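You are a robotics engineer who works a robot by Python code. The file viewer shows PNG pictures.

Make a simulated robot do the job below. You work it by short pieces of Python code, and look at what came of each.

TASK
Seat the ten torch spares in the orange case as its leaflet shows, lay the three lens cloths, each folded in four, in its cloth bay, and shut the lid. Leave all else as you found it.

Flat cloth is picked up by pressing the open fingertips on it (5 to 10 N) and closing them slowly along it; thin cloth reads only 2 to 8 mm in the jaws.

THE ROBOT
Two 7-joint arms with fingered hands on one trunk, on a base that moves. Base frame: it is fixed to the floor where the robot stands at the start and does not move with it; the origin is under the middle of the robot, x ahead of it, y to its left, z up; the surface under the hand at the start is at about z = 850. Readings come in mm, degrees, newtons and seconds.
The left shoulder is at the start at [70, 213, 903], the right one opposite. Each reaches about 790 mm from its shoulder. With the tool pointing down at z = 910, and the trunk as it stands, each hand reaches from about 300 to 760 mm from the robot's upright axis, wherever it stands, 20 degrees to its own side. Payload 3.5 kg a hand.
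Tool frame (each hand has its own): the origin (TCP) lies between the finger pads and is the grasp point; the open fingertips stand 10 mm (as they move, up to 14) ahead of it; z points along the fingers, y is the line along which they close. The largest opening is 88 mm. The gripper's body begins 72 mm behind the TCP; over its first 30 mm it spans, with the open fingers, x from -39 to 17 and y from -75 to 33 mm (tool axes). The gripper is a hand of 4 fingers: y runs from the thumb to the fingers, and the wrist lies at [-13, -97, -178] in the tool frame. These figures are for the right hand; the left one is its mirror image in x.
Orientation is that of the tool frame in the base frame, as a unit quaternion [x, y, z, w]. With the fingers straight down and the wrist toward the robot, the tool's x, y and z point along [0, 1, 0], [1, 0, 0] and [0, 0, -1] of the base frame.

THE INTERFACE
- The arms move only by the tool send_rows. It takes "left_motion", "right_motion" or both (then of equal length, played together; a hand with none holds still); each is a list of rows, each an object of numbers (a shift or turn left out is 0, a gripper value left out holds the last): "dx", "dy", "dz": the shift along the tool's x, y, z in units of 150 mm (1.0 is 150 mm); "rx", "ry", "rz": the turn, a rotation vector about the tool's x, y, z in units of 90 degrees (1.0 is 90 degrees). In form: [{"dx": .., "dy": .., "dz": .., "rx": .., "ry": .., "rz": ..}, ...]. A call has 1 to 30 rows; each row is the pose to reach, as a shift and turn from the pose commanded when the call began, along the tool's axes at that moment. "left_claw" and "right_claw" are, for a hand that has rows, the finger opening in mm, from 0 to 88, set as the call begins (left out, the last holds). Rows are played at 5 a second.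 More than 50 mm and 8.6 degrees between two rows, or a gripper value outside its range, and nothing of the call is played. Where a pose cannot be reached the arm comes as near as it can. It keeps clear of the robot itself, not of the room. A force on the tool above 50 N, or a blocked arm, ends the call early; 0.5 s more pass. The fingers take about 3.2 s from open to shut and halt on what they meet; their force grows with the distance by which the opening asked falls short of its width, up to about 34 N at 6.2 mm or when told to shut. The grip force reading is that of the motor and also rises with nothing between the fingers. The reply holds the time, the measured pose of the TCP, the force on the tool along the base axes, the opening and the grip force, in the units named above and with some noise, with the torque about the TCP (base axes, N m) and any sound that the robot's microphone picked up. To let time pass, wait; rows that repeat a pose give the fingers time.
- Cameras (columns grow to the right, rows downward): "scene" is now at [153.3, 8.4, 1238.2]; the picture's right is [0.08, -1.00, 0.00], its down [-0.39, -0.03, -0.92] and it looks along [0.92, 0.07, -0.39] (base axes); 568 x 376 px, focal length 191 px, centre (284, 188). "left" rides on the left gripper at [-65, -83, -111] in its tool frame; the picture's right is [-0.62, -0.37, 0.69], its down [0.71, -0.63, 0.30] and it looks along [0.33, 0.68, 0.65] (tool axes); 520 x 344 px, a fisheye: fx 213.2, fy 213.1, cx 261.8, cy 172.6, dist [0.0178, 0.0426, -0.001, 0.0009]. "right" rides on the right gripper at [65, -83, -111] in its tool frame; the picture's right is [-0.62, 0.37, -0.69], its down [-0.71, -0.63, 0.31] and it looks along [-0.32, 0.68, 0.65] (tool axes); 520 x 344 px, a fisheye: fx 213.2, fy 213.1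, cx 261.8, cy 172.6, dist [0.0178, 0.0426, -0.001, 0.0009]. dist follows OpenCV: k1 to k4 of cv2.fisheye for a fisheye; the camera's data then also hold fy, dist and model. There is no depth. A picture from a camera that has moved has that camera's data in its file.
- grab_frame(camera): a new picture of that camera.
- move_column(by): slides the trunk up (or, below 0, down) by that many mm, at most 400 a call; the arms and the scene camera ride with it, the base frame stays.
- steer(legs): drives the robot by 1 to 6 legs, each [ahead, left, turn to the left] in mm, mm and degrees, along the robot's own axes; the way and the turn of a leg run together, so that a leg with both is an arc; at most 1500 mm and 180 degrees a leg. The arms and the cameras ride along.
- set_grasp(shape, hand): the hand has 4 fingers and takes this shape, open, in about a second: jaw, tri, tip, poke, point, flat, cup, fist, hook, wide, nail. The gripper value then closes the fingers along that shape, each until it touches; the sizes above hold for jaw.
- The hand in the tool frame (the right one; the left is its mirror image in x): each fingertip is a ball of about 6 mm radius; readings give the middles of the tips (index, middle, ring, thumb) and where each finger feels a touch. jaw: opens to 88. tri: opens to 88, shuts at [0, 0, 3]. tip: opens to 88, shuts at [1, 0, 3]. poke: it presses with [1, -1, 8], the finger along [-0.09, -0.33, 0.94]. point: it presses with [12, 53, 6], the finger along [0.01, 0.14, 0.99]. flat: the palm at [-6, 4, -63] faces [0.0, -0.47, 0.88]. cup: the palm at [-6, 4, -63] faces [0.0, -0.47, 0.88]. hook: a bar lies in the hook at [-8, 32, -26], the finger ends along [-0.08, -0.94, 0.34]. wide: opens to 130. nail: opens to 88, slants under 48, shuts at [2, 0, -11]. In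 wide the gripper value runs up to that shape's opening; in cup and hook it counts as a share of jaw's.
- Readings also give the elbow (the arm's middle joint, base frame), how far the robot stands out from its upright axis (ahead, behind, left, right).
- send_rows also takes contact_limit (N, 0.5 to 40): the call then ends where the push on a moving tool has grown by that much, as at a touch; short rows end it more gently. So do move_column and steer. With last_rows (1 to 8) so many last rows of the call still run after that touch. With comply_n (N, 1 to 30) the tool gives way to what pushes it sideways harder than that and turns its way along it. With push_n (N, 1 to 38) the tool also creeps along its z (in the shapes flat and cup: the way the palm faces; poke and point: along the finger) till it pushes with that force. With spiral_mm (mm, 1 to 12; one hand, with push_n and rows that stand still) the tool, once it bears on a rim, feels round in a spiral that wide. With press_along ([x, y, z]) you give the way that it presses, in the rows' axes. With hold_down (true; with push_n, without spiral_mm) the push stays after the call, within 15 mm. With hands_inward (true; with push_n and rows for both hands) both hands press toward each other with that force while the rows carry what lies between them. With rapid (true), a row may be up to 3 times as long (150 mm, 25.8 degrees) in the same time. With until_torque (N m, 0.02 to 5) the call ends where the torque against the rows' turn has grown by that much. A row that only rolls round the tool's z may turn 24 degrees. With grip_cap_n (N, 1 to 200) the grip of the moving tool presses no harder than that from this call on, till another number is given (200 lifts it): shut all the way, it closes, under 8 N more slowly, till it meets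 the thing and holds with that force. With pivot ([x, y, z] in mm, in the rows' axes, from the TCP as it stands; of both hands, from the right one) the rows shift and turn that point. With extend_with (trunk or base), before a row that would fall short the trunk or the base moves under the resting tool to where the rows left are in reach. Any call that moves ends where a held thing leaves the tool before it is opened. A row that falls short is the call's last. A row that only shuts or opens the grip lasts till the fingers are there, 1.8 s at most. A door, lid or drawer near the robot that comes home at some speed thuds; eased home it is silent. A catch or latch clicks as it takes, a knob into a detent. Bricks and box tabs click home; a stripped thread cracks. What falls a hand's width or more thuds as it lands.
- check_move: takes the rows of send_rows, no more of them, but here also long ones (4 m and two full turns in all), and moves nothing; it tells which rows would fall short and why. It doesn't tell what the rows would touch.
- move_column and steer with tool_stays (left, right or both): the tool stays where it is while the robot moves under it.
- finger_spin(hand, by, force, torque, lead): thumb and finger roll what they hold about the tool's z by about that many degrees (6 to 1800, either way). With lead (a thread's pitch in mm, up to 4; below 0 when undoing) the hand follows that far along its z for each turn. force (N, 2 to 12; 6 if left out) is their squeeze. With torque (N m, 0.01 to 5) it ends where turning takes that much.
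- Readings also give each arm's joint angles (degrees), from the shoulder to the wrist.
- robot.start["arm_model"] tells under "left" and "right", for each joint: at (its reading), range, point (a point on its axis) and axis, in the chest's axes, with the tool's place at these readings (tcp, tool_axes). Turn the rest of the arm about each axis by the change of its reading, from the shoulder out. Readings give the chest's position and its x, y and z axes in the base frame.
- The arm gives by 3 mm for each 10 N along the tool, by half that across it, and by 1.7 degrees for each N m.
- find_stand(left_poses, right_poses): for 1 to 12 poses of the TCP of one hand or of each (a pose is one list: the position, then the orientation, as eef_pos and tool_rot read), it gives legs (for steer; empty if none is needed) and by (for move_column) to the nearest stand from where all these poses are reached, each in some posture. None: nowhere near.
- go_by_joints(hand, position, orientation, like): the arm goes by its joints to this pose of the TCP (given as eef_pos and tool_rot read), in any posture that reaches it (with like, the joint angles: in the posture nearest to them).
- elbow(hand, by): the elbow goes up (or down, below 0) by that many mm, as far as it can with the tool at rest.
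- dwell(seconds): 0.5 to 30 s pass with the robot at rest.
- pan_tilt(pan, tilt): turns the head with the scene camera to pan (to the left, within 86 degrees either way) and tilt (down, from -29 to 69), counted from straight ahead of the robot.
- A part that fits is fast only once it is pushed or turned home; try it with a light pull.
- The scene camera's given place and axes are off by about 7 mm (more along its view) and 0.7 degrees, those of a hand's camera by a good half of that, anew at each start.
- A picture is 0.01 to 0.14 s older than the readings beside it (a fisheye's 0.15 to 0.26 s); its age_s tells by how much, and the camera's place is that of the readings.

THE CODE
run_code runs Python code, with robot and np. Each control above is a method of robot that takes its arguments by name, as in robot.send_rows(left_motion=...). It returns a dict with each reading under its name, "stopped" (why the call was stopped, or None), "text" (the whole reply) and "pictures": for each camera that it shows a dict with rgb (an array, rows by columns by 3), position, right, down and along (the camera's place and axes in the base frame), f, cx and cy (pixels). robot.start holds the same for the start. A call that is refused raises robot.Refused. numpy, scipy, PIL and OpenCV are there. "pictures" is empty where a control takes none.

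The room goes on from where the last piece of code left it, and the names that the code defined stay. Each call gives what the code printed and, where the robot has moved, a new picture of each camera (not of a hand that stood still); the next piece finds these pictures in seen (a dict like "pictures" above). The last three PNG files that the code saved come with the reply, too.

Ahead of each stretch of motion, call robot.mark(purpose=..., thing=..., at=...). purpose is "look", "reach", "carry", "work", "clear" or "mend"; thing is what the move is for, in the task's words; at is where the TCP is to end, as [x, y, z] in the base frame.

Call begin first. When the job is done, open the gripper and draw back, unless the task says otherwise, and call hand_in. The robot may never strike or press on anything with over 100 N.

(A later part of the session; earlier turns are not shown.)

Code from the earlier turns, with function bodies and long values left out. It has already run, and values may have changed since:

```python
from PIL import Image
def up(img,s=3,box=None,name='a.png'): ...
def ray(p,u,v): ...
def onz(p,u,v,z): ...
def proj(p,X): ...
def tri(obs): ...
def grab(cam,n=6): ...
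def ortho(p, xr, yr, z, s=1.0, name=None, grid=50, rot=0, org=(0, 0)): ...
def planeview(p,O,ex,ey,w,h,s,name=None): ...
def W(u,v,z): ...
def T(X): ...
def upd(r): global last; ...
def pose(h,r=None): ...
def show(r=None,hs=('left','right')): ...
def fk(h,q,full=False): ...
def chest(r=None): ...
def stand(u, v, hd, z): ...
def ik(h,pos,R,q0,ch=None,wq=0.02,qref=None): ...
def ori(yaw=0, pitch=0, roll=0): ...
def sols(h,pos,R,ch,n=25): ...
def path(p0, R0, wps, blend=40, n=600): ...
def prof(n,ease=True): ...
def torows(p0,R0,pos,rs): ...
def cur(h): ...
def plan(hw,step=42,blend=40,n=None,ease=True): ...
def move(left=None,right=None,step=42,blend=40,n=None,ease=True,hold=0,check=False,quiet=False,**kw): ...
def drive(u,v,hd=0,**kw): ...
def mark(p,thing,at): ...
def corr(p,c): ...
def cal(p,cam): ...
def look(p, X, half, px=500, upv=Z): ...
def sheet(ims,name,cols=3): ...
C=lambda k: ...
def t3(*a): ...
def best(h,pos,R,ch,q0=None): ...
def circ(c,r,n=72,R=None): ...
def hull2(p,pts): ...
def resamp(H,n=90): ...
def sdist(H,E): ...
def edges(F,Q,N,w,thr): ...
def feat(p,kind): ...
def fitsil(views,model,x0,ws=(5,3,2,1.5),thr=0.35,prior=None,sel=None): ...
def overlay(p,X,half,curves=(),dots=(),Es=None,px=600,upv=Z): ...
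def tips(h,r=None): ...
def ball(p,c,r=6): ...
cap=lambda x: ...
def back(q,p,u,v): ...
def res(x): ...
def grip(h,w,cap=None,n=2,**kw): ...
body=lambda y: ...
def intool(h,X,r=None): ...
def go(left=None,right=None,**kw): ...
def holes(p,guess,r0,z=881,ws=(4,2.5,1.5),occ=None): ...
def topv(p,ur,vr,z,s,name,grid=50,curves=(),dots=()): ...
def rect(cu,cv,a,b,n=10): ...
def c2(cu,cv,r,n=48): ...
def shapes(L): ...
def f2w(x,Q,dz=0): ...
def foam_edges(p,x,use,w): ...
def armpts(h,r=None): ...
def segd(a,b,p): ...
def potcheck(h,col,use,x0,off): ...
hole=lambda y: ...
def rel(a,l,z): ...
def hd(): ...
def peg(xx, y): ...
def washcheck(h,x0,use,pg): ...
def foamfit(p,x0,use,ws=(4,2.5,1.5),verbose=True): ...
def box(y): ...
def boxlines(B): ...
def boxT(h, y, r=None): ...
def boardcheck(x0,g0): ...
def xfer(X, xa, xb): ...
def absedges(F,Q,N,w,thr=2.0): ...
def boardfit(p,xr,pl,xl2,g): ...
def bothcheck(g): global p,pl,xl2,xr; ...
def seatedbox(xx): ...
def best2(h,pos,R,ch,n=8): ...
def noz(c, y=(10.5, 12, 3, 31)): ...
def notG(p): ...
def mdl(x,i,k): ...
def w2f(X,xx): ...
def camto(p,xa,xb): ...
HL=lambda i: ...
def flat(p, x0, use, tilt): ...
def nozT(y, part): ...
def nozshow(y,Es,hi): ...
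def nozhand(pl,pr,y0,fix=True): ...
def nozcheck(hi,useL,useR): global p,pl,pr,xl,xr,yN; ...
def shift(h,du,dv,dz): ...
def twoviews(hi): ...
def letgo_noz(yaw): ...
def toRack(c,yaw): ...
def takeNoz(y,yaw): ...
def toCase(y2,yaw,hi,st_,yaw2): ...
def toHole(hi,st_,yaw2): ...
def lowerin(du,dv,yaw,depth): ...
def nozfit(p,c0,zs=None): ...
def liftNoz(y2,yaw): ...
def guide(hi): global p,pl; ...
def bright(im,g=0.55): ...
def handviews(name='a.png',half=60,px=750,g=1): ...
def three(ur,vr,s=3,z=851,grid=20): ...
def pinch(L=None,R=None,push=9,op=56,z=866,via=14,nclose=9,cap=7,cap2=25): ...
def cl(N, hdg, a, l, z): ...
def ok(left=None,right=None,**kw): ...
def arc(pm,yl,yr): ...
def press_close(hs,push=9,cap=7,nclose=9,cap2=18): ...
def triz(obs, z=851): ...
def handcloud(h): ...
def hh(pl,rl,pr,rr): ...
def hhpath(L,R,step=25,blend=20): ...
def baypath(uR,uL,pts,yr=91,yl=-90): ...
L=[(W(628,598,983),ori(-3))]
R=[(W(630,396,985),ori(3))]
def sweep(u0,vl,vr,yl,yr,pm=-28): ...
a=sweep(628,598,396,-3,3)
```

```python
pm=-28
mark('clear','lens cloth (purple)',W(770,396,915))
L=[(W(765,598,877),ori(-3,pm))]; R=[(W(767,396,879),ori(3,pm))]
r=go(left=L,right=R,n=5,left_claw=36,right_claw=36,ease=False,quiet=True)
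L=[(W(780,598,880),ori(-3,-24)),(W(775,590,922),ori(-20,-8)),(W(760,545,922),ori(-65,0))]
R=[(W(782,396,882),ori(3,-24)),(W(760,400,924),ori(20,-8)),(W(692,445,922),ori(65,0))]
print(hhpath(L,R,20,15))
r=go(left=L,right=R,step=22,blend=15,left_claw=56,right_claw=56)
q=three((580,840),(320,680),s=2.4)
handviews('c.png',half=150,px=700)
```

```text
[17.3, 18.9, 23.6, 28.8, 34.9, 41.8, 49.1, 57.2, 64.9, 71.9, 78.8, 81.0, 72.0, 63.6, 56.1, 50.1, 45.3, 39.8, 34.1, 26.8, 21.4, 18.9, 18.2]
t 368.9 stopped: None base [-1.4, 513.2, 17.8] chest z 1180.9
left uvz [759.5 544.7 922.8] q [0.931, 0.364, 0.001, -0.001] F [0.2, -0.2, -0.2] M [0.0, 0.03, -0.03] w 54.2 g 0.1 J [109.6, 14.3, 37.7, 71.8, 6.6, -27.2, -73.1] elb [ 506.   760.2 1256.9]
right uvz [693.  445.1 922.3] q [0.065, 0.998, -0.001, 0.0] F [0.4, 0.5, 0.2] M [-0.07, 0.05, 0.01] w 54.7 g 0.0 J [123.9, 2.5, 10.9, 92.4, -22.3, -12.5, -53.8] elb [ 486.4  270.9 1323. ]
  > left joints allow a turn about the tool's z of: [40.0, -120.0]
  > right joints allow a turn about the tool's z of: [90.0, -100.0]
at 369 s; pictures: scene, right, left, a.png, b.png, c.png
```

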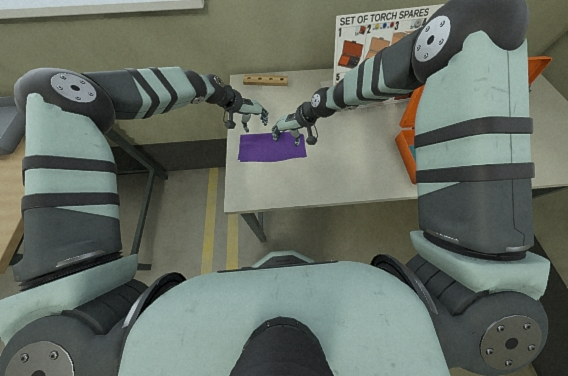

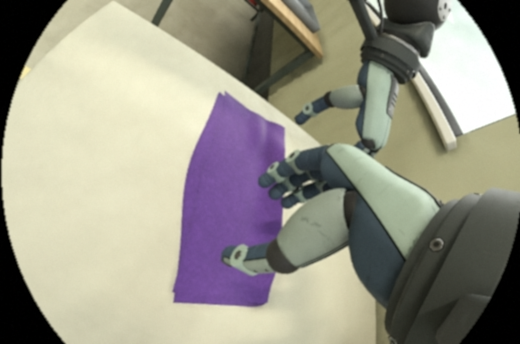

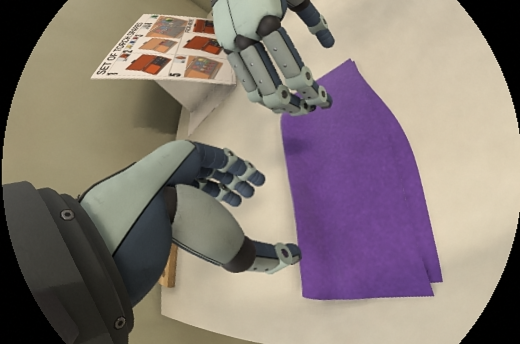

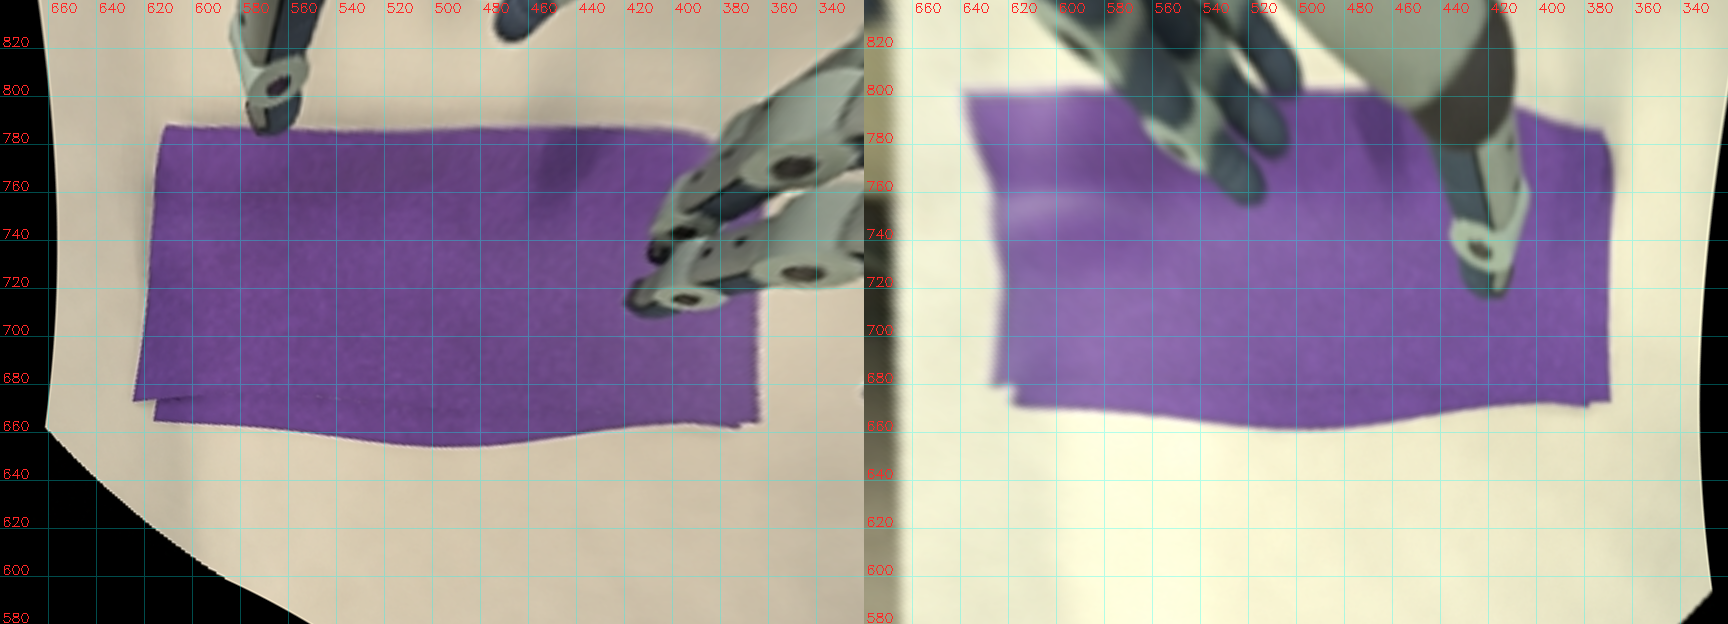

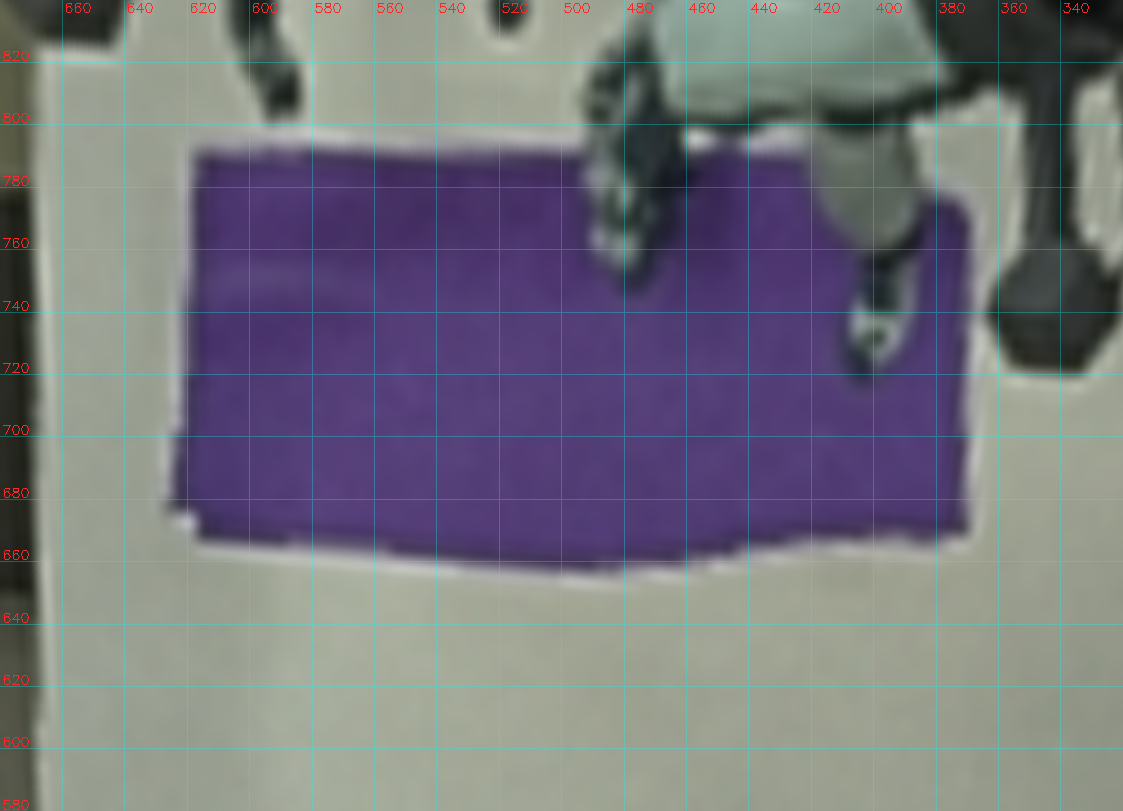

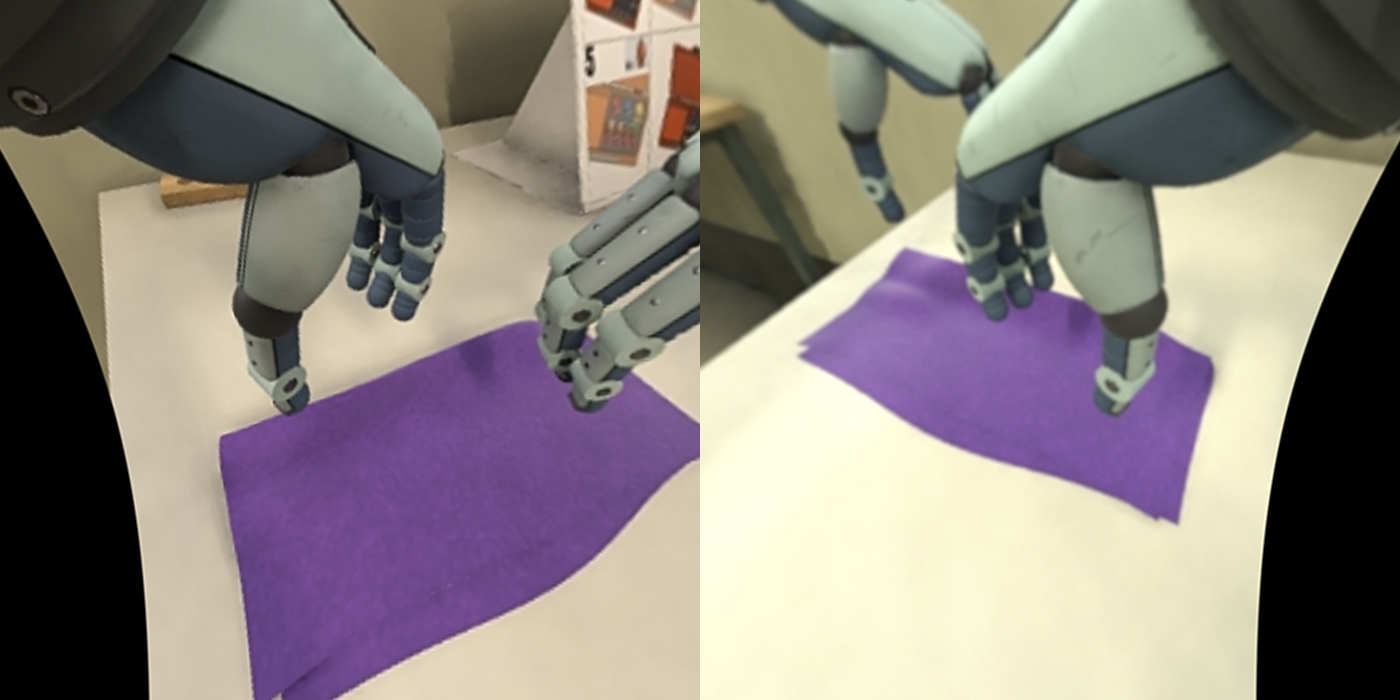

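```python
L=[(W(765,494,897),ori(-90)),(W(763,493,866),ori(-90))]
R=[(W(692,495,897),ori(92)),(W(694,495,868),ori(92))]
print(hhpath(L,R,20,18))
mark('reach','lens cloth (purple): midline of the strip',R[-1][0])
r=go(left=L,right=R,step=20,blend=18,left_claw=56,right_claw=56)
handviews('a.png',half=130,px=700)
```

```text
[13.7, 13.0, 13.2, 10.8, 10.5, 11.4, 11.9, 12.6, 12.3, 10.6, 9.7]
t 372.3 stopped: None base [-1.4, 513.2, 17.8] chest z 1180.9
left uvz [763.1 493.2 866.2] q [0.988, 0.154, -0.002, 0.0] F [0.7, -0.1, -0.1] M [0.0, 0.08, -0.05] w 54.2 g 0.0 J [92.1, -0.1, 34.9, 39.0, -3.6, -52.4, -85.8] elb [ 520.7  687.4 1168.2]
right uvz [694.1 495.3 869. ] q [-0.171, 0.985, 0.003, 0.002] F [0.4, 0.1, 0.1] M [-0.02, 0.04, 0.01] w 54.7 g 0.1 J [107.3, -3.3, 11.8, 68.8, -31.7, -30.9, -67.3] elb [ 515.1  301.6 1241.9]
  > left joints allow a turn about the tool's z of: [10.0, -80.0]
  > right joints allow a turn about the tool's z of: [120.0, -40.0]
at 372 s; pictures: scene, right, left, a.png
```

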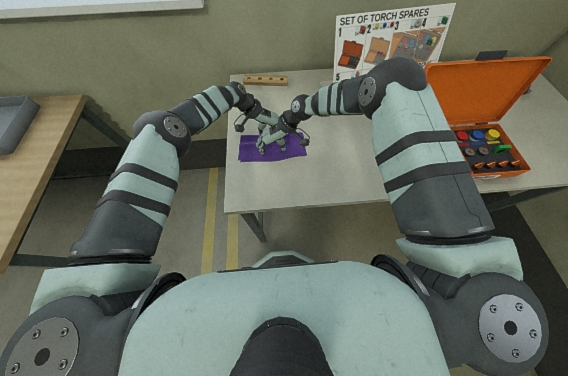

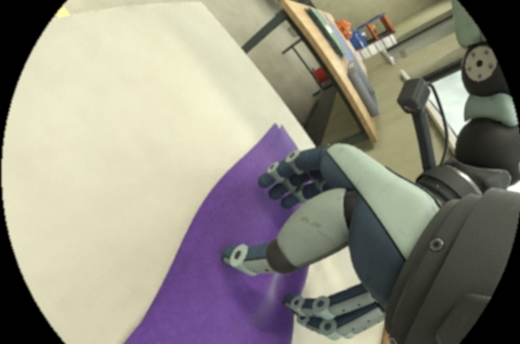

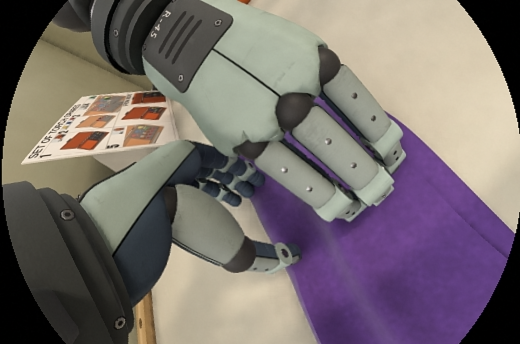

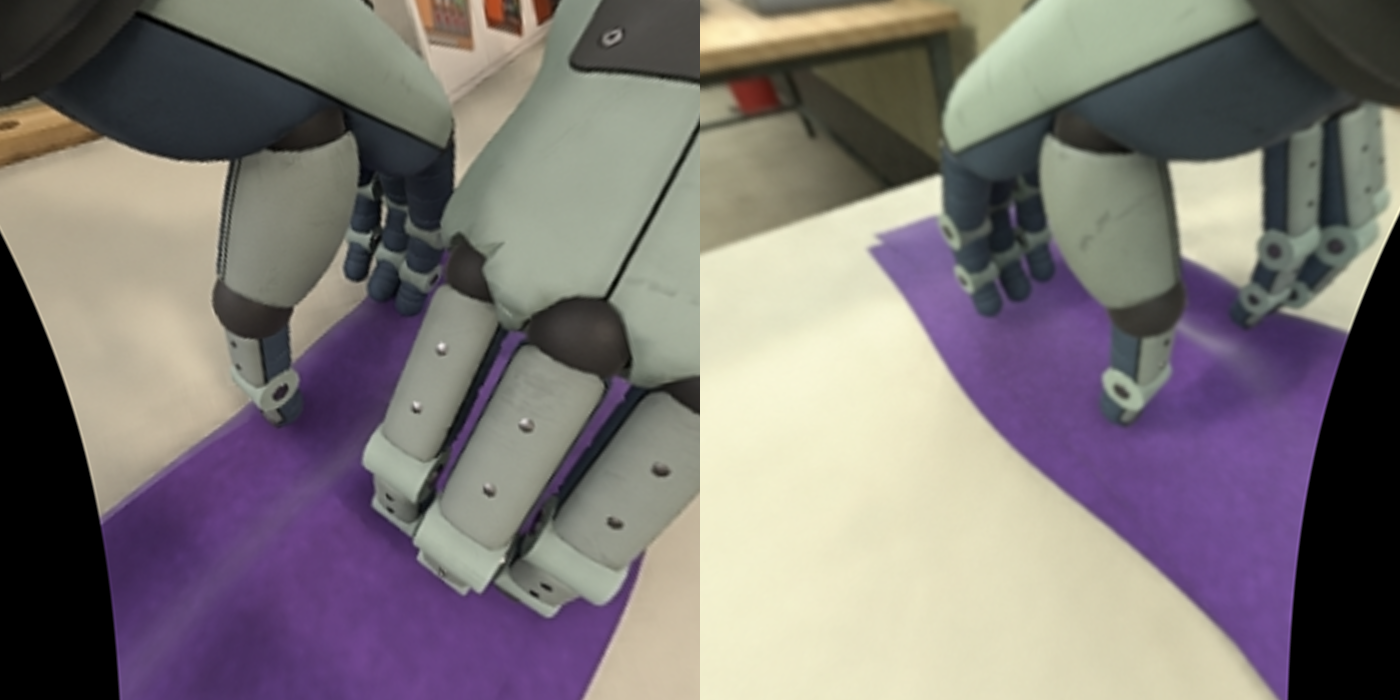

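```python
mark('work','lens cloth (purple): pinch midline of the strip',W(694,495,863))
press_close(['left','right'])
L=[(W(763,493,905),ori(-90))]; R=[(W(694,495,907),ori(92))]
mark('work','lens cloth (purple): second fold',R[-1][0])
r=go(left=L,right=R,step=8)
handviews('c.png',half=130,px=700)
```

```text
t 373.9 stopped: None base [-1.4, 513.2, 17.8] chest z 1181.5
left uvz [763.3 492.9 859.4] q [0.988, 0.154, 0.002, 0.004] F [0.2, 0.3, 10.2] M [-0.12, -0.03, -0.03] w 54.7 g 0.0 J [89.9, -0.8, 34.9, 35.9, -4.2, -53.3, -86.2] elb [ 519.5  684.5 1157. ]
right uvz [694.3 495.6 862.8] q [-0.171, 0.985, 0.003, 0.003] F [0.4, -0.4, 10.7] M [-0.06, 0.0, 0.04] w 54.7 g 0.1 J [105.5, -3.4, 11.8, 66.8, -31.7, -31.2, -67.4] elb [ 516.4  302.3 1232.9]
  > left joints allow a turn about the tool's z of: [0.0, -80.0]
  > right joints allow a turn about the tool's z of: [120.0, -40.0]
[[[-4.9, 34.0, 3.8], [9.0, 34.2, 2.6], [23.4, 34.7, 0.6], [-0.1, -33.9, 1.7]], [[4.5, 34.0, 3.2], [-9.0, 32.5, 2.8], [-23.2, 33.5, -0.3], [0.0, -36.0, 2.3]]]
t 378.8 stopped: None base [-1.4, 513.2, 17.8] chest z 1181.3
left uvz [763.  492.3 860.3] q [0.988, 0.154, 0.001, 0.0] F [0.2, -0.3, 8.2] M [0.1, 0.09, -0.03] w 0.0 g 7.3 J [90.3, -1.0, 34.6, 36.4, -4.0, -53.1, -85.9] elb [ 520.4  683.4 1159.1]
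right uvz [695.3 495.3 864.1] q [-0.171, 0.985, 0.003, 0.004] F [1.4, 0.5, 10.2] M [-0.13, -0.02, 0.04] w 0.0 g 7.1 J [105.7, -3.3, 11.8, 66.9, -31.8, -31.2, -67.4] elb [ 516.3  302.2 1234. ]
  > left joints allow a turn about the tool's z of: [0.0, -80.0]
  > right joints allow a turn about the tool's z of: [120.0, -40.0]
t 379.7 stopped: None base [-1.4, 513.2, 17.8] chest z 1181.3
left uvz [763.4 492.6 860.1] q [0.988, 0.155, 0.001, 0.0] F [-1.2, -0.2, 9.1] M [0.1, 0.02, 0.01] w 0.0 g 18.1 J [90.3, -1.0, 34.6, 36.3, -4.1, -53.1, -86.0] elb [ 520.4  683.4 1159.1]
right uvz [695.3 495.3 864.2] q [-0.171, 0.985, 0.004, 0.004] F [3.0, 1.1, 8.1] M [-0.06, -0.04, 0.03] w 0.0 g 18.4 J [105.8, -3.3, 11.8, 67.1, -31.7, -31.1, -67.4] elb [ 516.3  302.2 1234. ]
  > left joints allow a turn about the tool's z of: [0.0, -80.0]
  > right joints allow a turn about the tool's z of: [120.0, -40.0]
[[[-5.1, 2.6, 3.9], [5.7, -1.9, 3.3], [23.0, -1.2, 0.1], [-0.4, -10.5, 3.6]], [[5.4, -1.4, 2.0], [-6.7, 0.3, 3.9], [-23.2, -0.7, 0.2], [0.2, -13.3, 3.5]]]
t 381.6 stopped: None base [-1.4, 513.2, 17.8] chest z 1181.1
left uvz [762.7 493.5 900.4] q [0.988, 0.155, -0.002, 0.0] F [-0.8, -0.8, -0.5] M [0.01, 0.01, -0.01] w 0.0 g 18.0 J [97.8, 1.3, 34.8, 44.7, -3.8, -52.2, -83.7] elb [ 520.9  694.4 1197.9]
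right uvz [693.8 495.  901.9] q [-0.171, 0.985, -0.002, -0.004] F [1.3, 0.9, 0.0] M [-0.02, 0.05, 0.03] w 0.0 g 18.4 J [112.0, -2.9, 12.4, 70.9, -32.1, -33.5, -64.9] elb [ 509.4  300.2 1264.9]
  > left joints allow a turn about the tool's z of: [10.0, -80.0]
  > right joints allow a turn about the tool's z of: [100.0, -50.0]
at 382 s; pictures: scene, right, left, c.png
```

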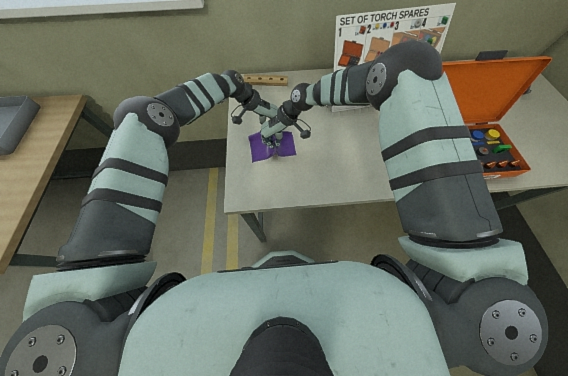

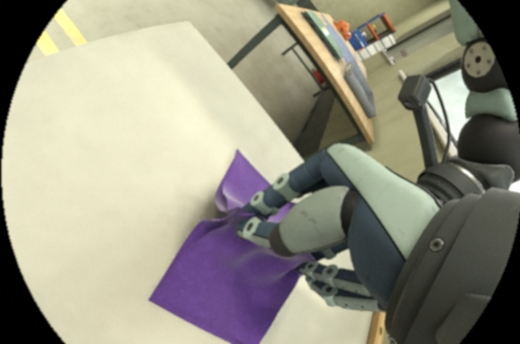

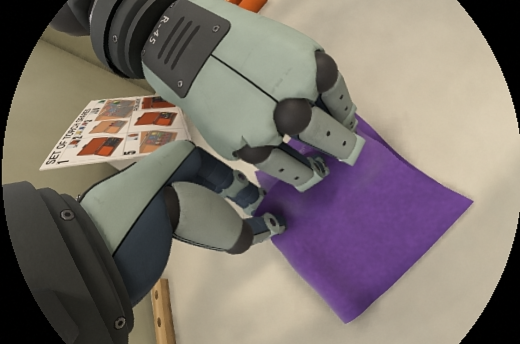

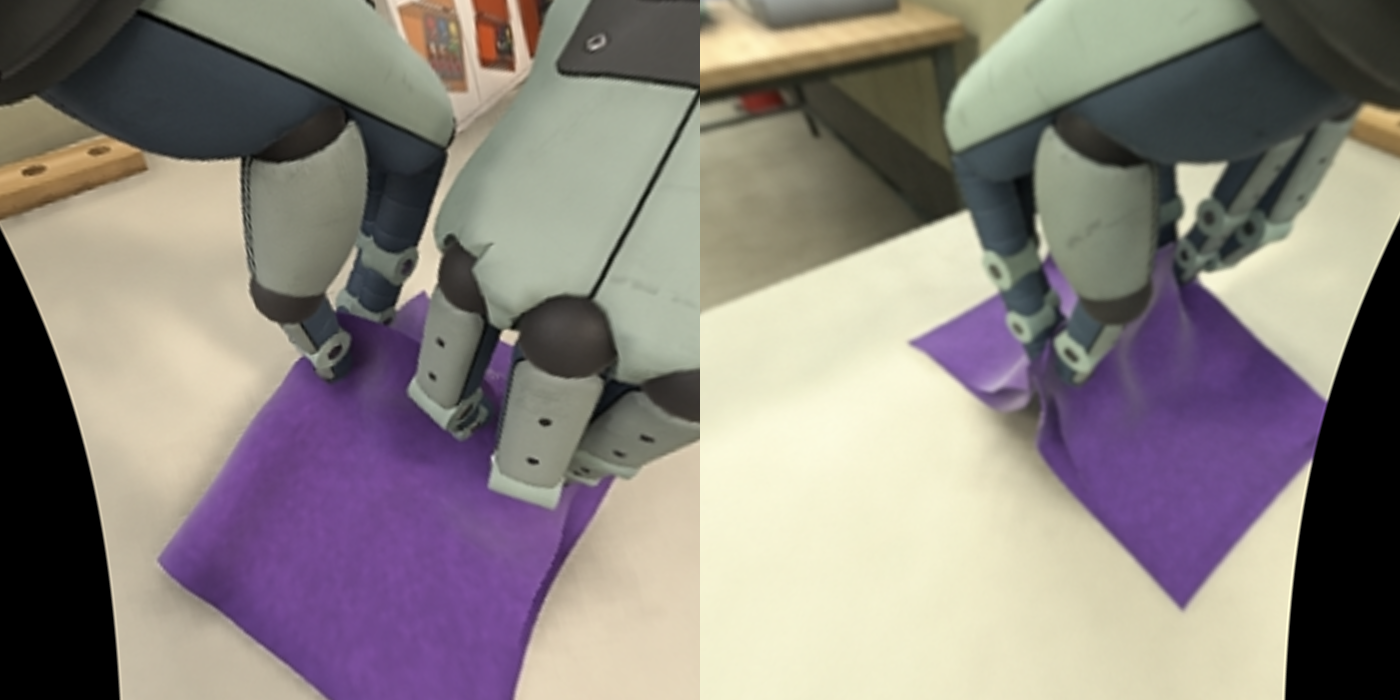

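```python
L=[(W(752,493,985),ori(-90)),(W(640,493,1022),ori(-90))]; R=[(W(683,495,987),ori(92)),(W(572,495,1024),ori(91))]
print(hhpath(L,R,20,40))
mark('carry','lens cloth (purple)',W(600,78,1024))
r=go(left=L,right=R,step=22,blend=45)
qs=cal(grab('scene',6),'scene'); Image.fromarray(bright(look(qs,W(610,495,960),120,800)['rgb'],1.4)).save('b.png')
handviews('c.png',half=150,px=700,g=1.2)
```

```text
[9.4, 9.5, 9.5, 9.5, 9.4, 9.2, 9.0, 8.9, 8.8, 8.8, 8.7, 8.7]
t 384.9 stopped: None base [-1.4, 513.2, 17.8] chest z 1180.6
left uvz [ 639.9  493.1 1020.8] q [0.988, 0.151, -0.002, -0.001] F [-0.4, -0.8, -0.2] M [0.03, 0.03, -0.03] w 0.0 g 17.8 J [130.0, 14.6, 37.6, 95.1, 1.0, -35.6, -77.1] elb [ 461.5  761.9 1350.1]
right uvz [ 571.2  494.9 1023.9] q [-0.162, 0.987, 0.002, 0.001] F [0.9, 0.7, -0.2] M [-0.01, 0.02, 0.01] w 0.0 g 18.3 J [146.5, -2.0, 13.8, 111.5, -33.2, -22.8, -62.1] elb [ 411.5  296.  1410.8]
  > left joints allow a turn about the tool's z of: [130.0, -80.0]
  > right joints allow a turn about the tool's z of: [70.0, -70.0]
at 385 s; pictures: scene, right, left, b.png, c.png
```

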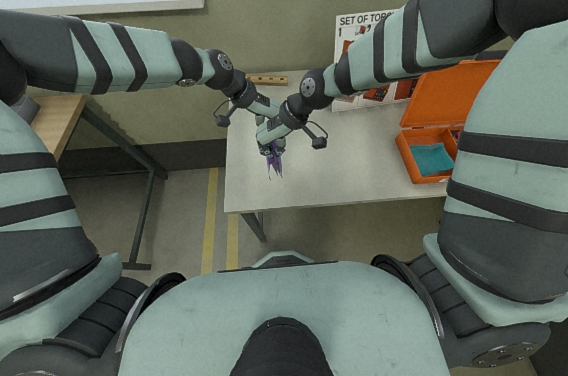

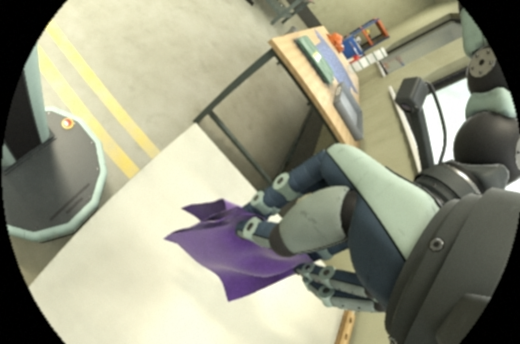

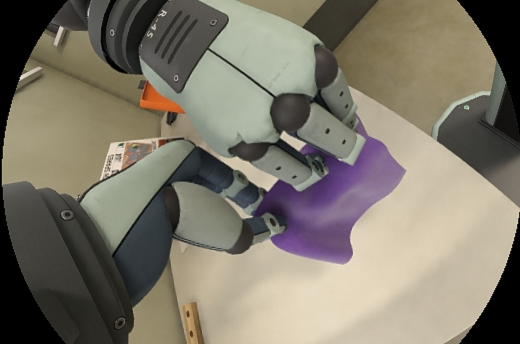

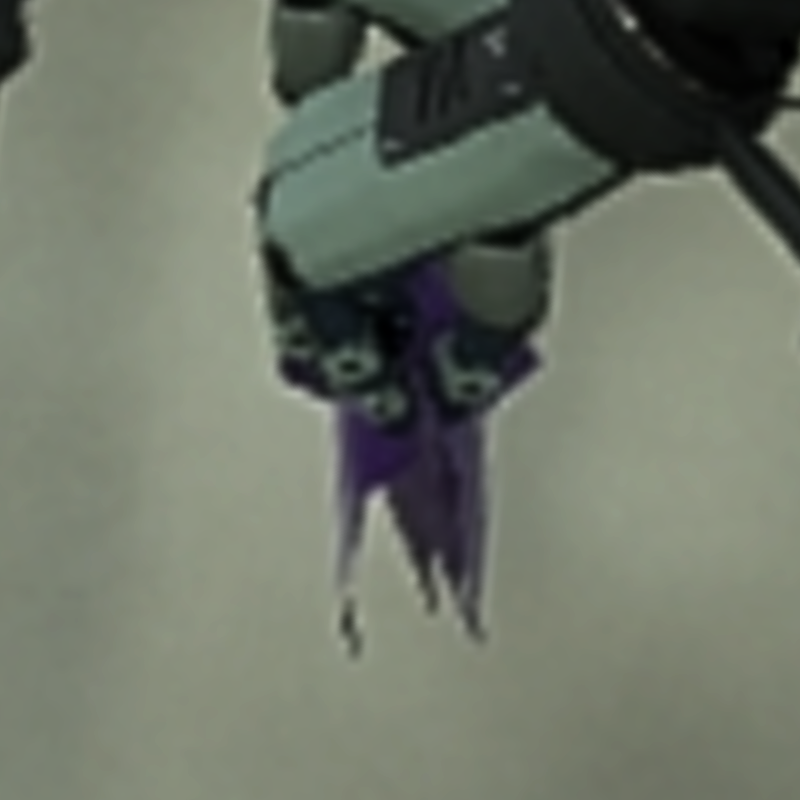

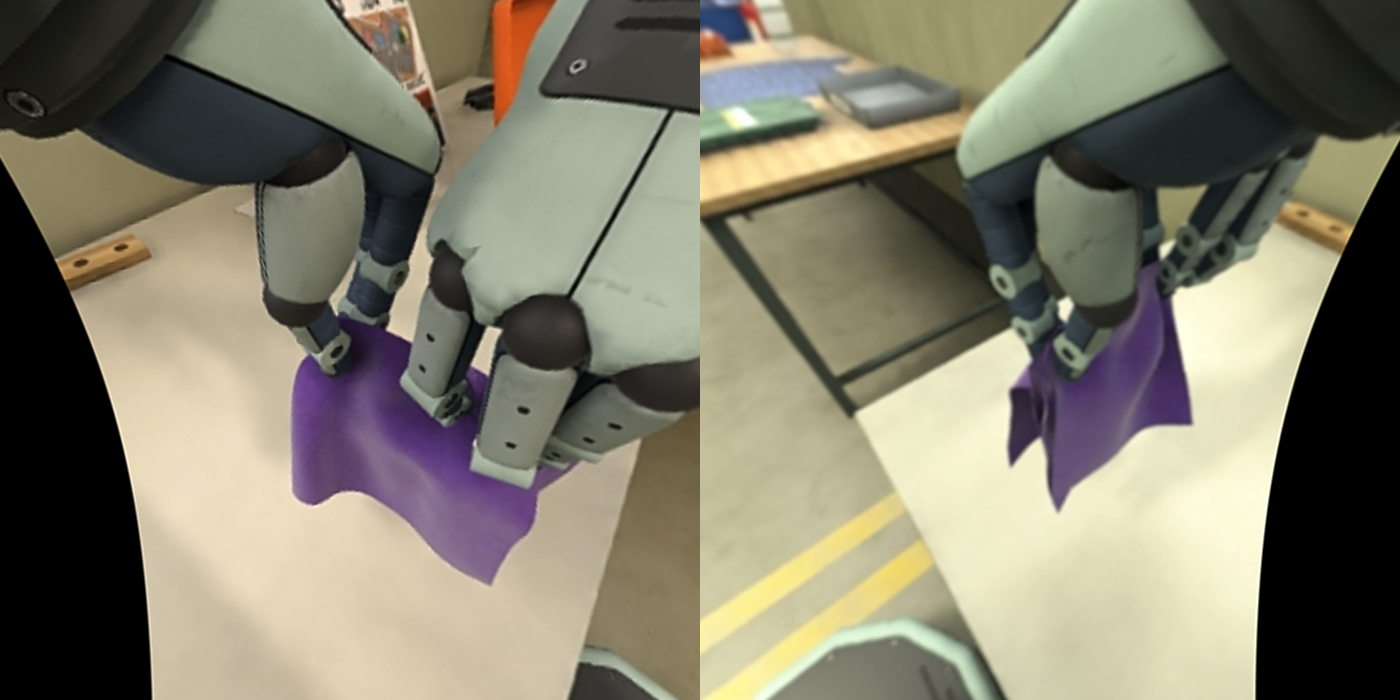

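```python
r=drive(183,66,0); show(r,('left','right'))
q=three((480,780),(-200,160),s=2.4,z=898)
```

```text
stand [182.   65.4] 0.3 stopped None
t 388.6 stopped: None base [153.5, 117.6, 18.0] chest z 1180.8
left uvz [ 668.1   70.7 1020.8] q [0.988, 0.151, -0.001, -0.001] F [-0.3, -0.7, -0.2] M [0.02, 0.03, -0.03] w 0.0 g 18.4 J [130.1, 14.7, 37.6, 95.3, 1.1, -35.5, -77.1] elb [ 490.5  339.9 1349.9]
right uvz [ 599.4   72.3 1024. ] q [-0.162, 0.987, -0.001, 0.001] F [0.9, 0.7, 0.0] M [-0.05, 0.03, 0.03] w 0.0 g 18.1 J [146.6, -2.2, 13.9, 111.4, -33.1, -23.1, -61.8] elb [ 439.9 -124.5 1411. ]
at 389 s; pictures: scene, right, left, a.png, b.png
```

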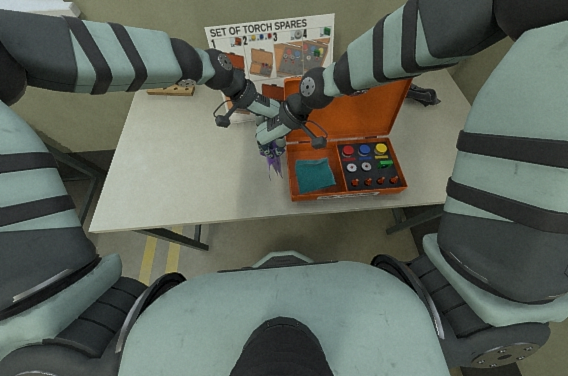

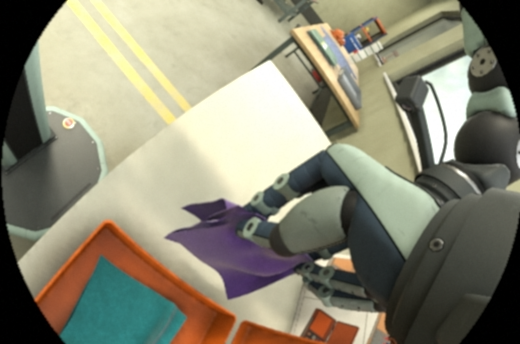

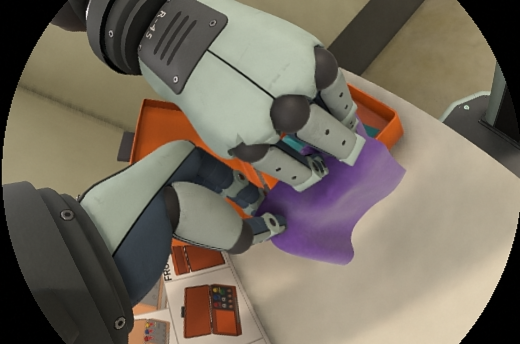

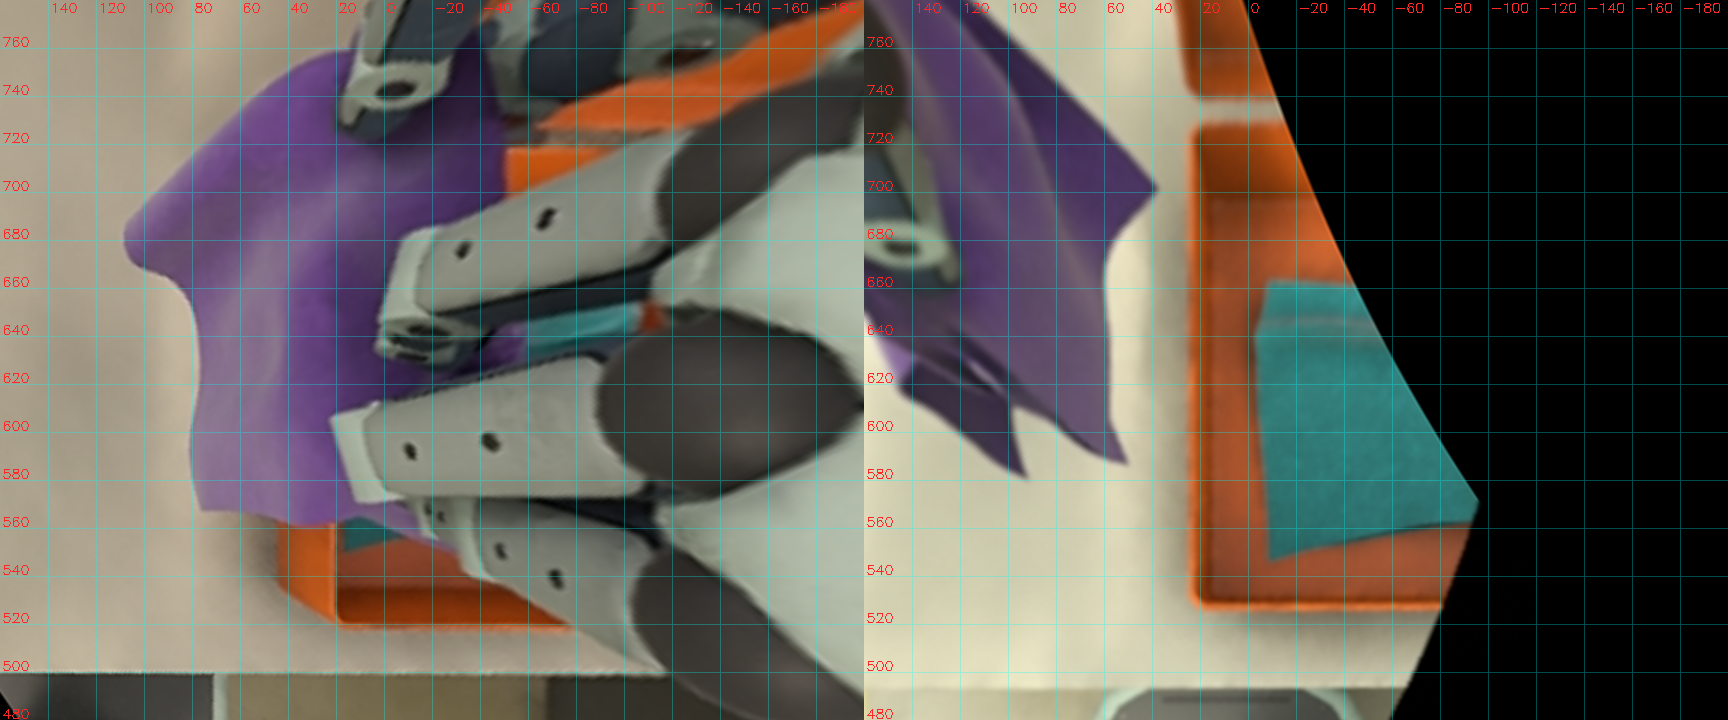

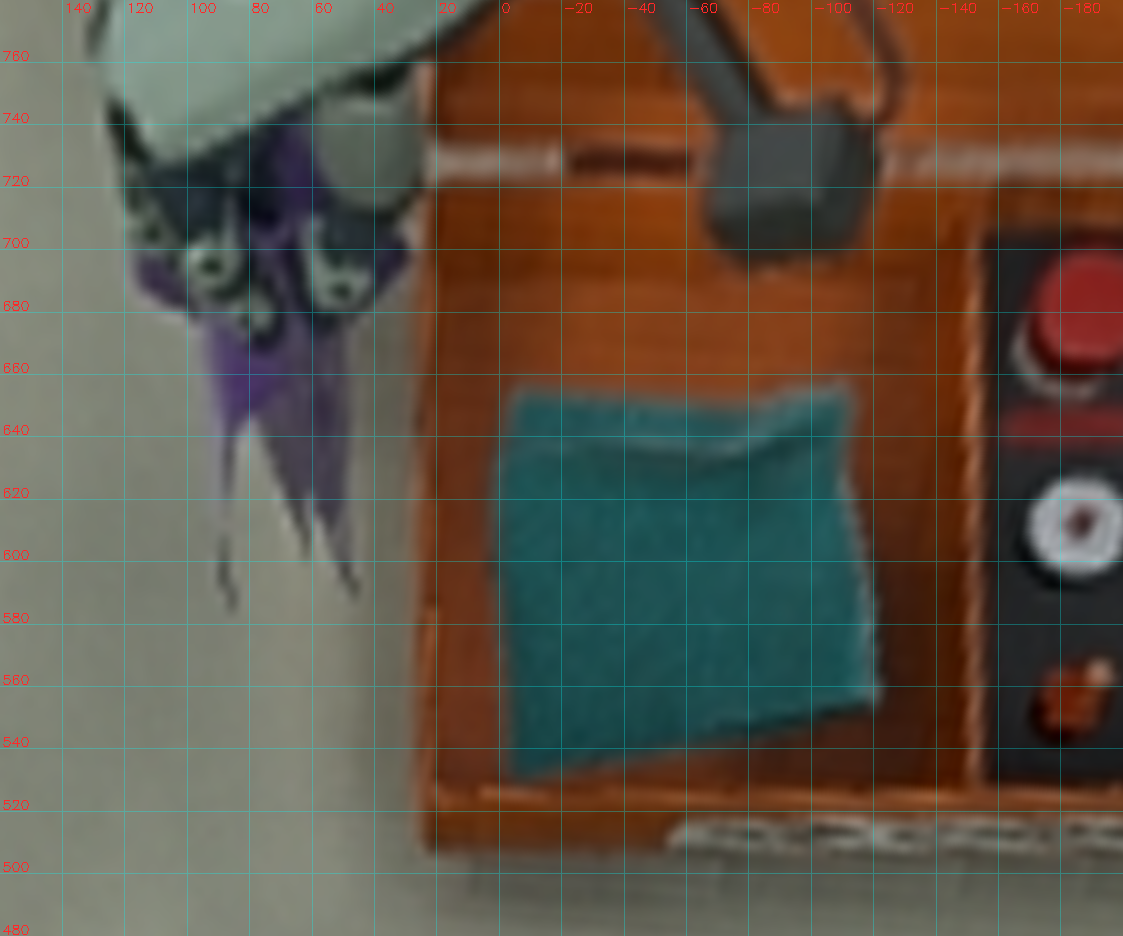

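```python
a=baypath(600,668,[(66,976,0),(0,968,6),(-58,937,12),(-91,893,15)])
print(hhpath(a['left'],a['right'],16,22))
mark('carry','lens cloth (purple): into the cloth bay',a['right'][-1][0])
r=go(**a,step=16,blend=22)
q=three((480,780),(-200,160),s=2.4,z=865)
handviews('c.png',half=150,px=700)
```

```text
[9.5, 9.2, 8.9, 8.7, 8.6, 8.6, 8.5, 8.5, 8.4, 8.4, 8.4, 8.3, 8.3, 8.2, 8.2, 8.2, 8.2]
t 393.9 stopped: None base [153.5, 117.5, 18.0] chest z 1180.8
left uvz [668.4 -91.3 890.9] q [0.979, 0.154, -0.021, -0.128] F [-0.8, -1.3, 0.1] M [0.1, 0.01, -0.01] w 0.0 g 18.1 J [104.1, -21.0, 48.3, 55.9, 28.0, -35.2, -80.4] elb [ 518.2  156.6 1227.1]
right uvz [600.2 -91.4 892.4] q [-0.162, 0.978, 0.128, -0.021] F [1.3, 0.8, 0.4] M [-0.02, 0.04, 0.07] w 0.0 g 18.2 J [120.6, 23.4, -7.3, 105.4, -47.9, -28.0, -96.3] elb [ 501.5 -264.  1292.9]
  > left joints allow a turn about the tool's z of: [0.0, -60.0]
  > right joints allow a turn about the tool's z of: [90.0, -70.0]
at 394 s; pictures: scene, right, left, a.png, b.png, c.png
```

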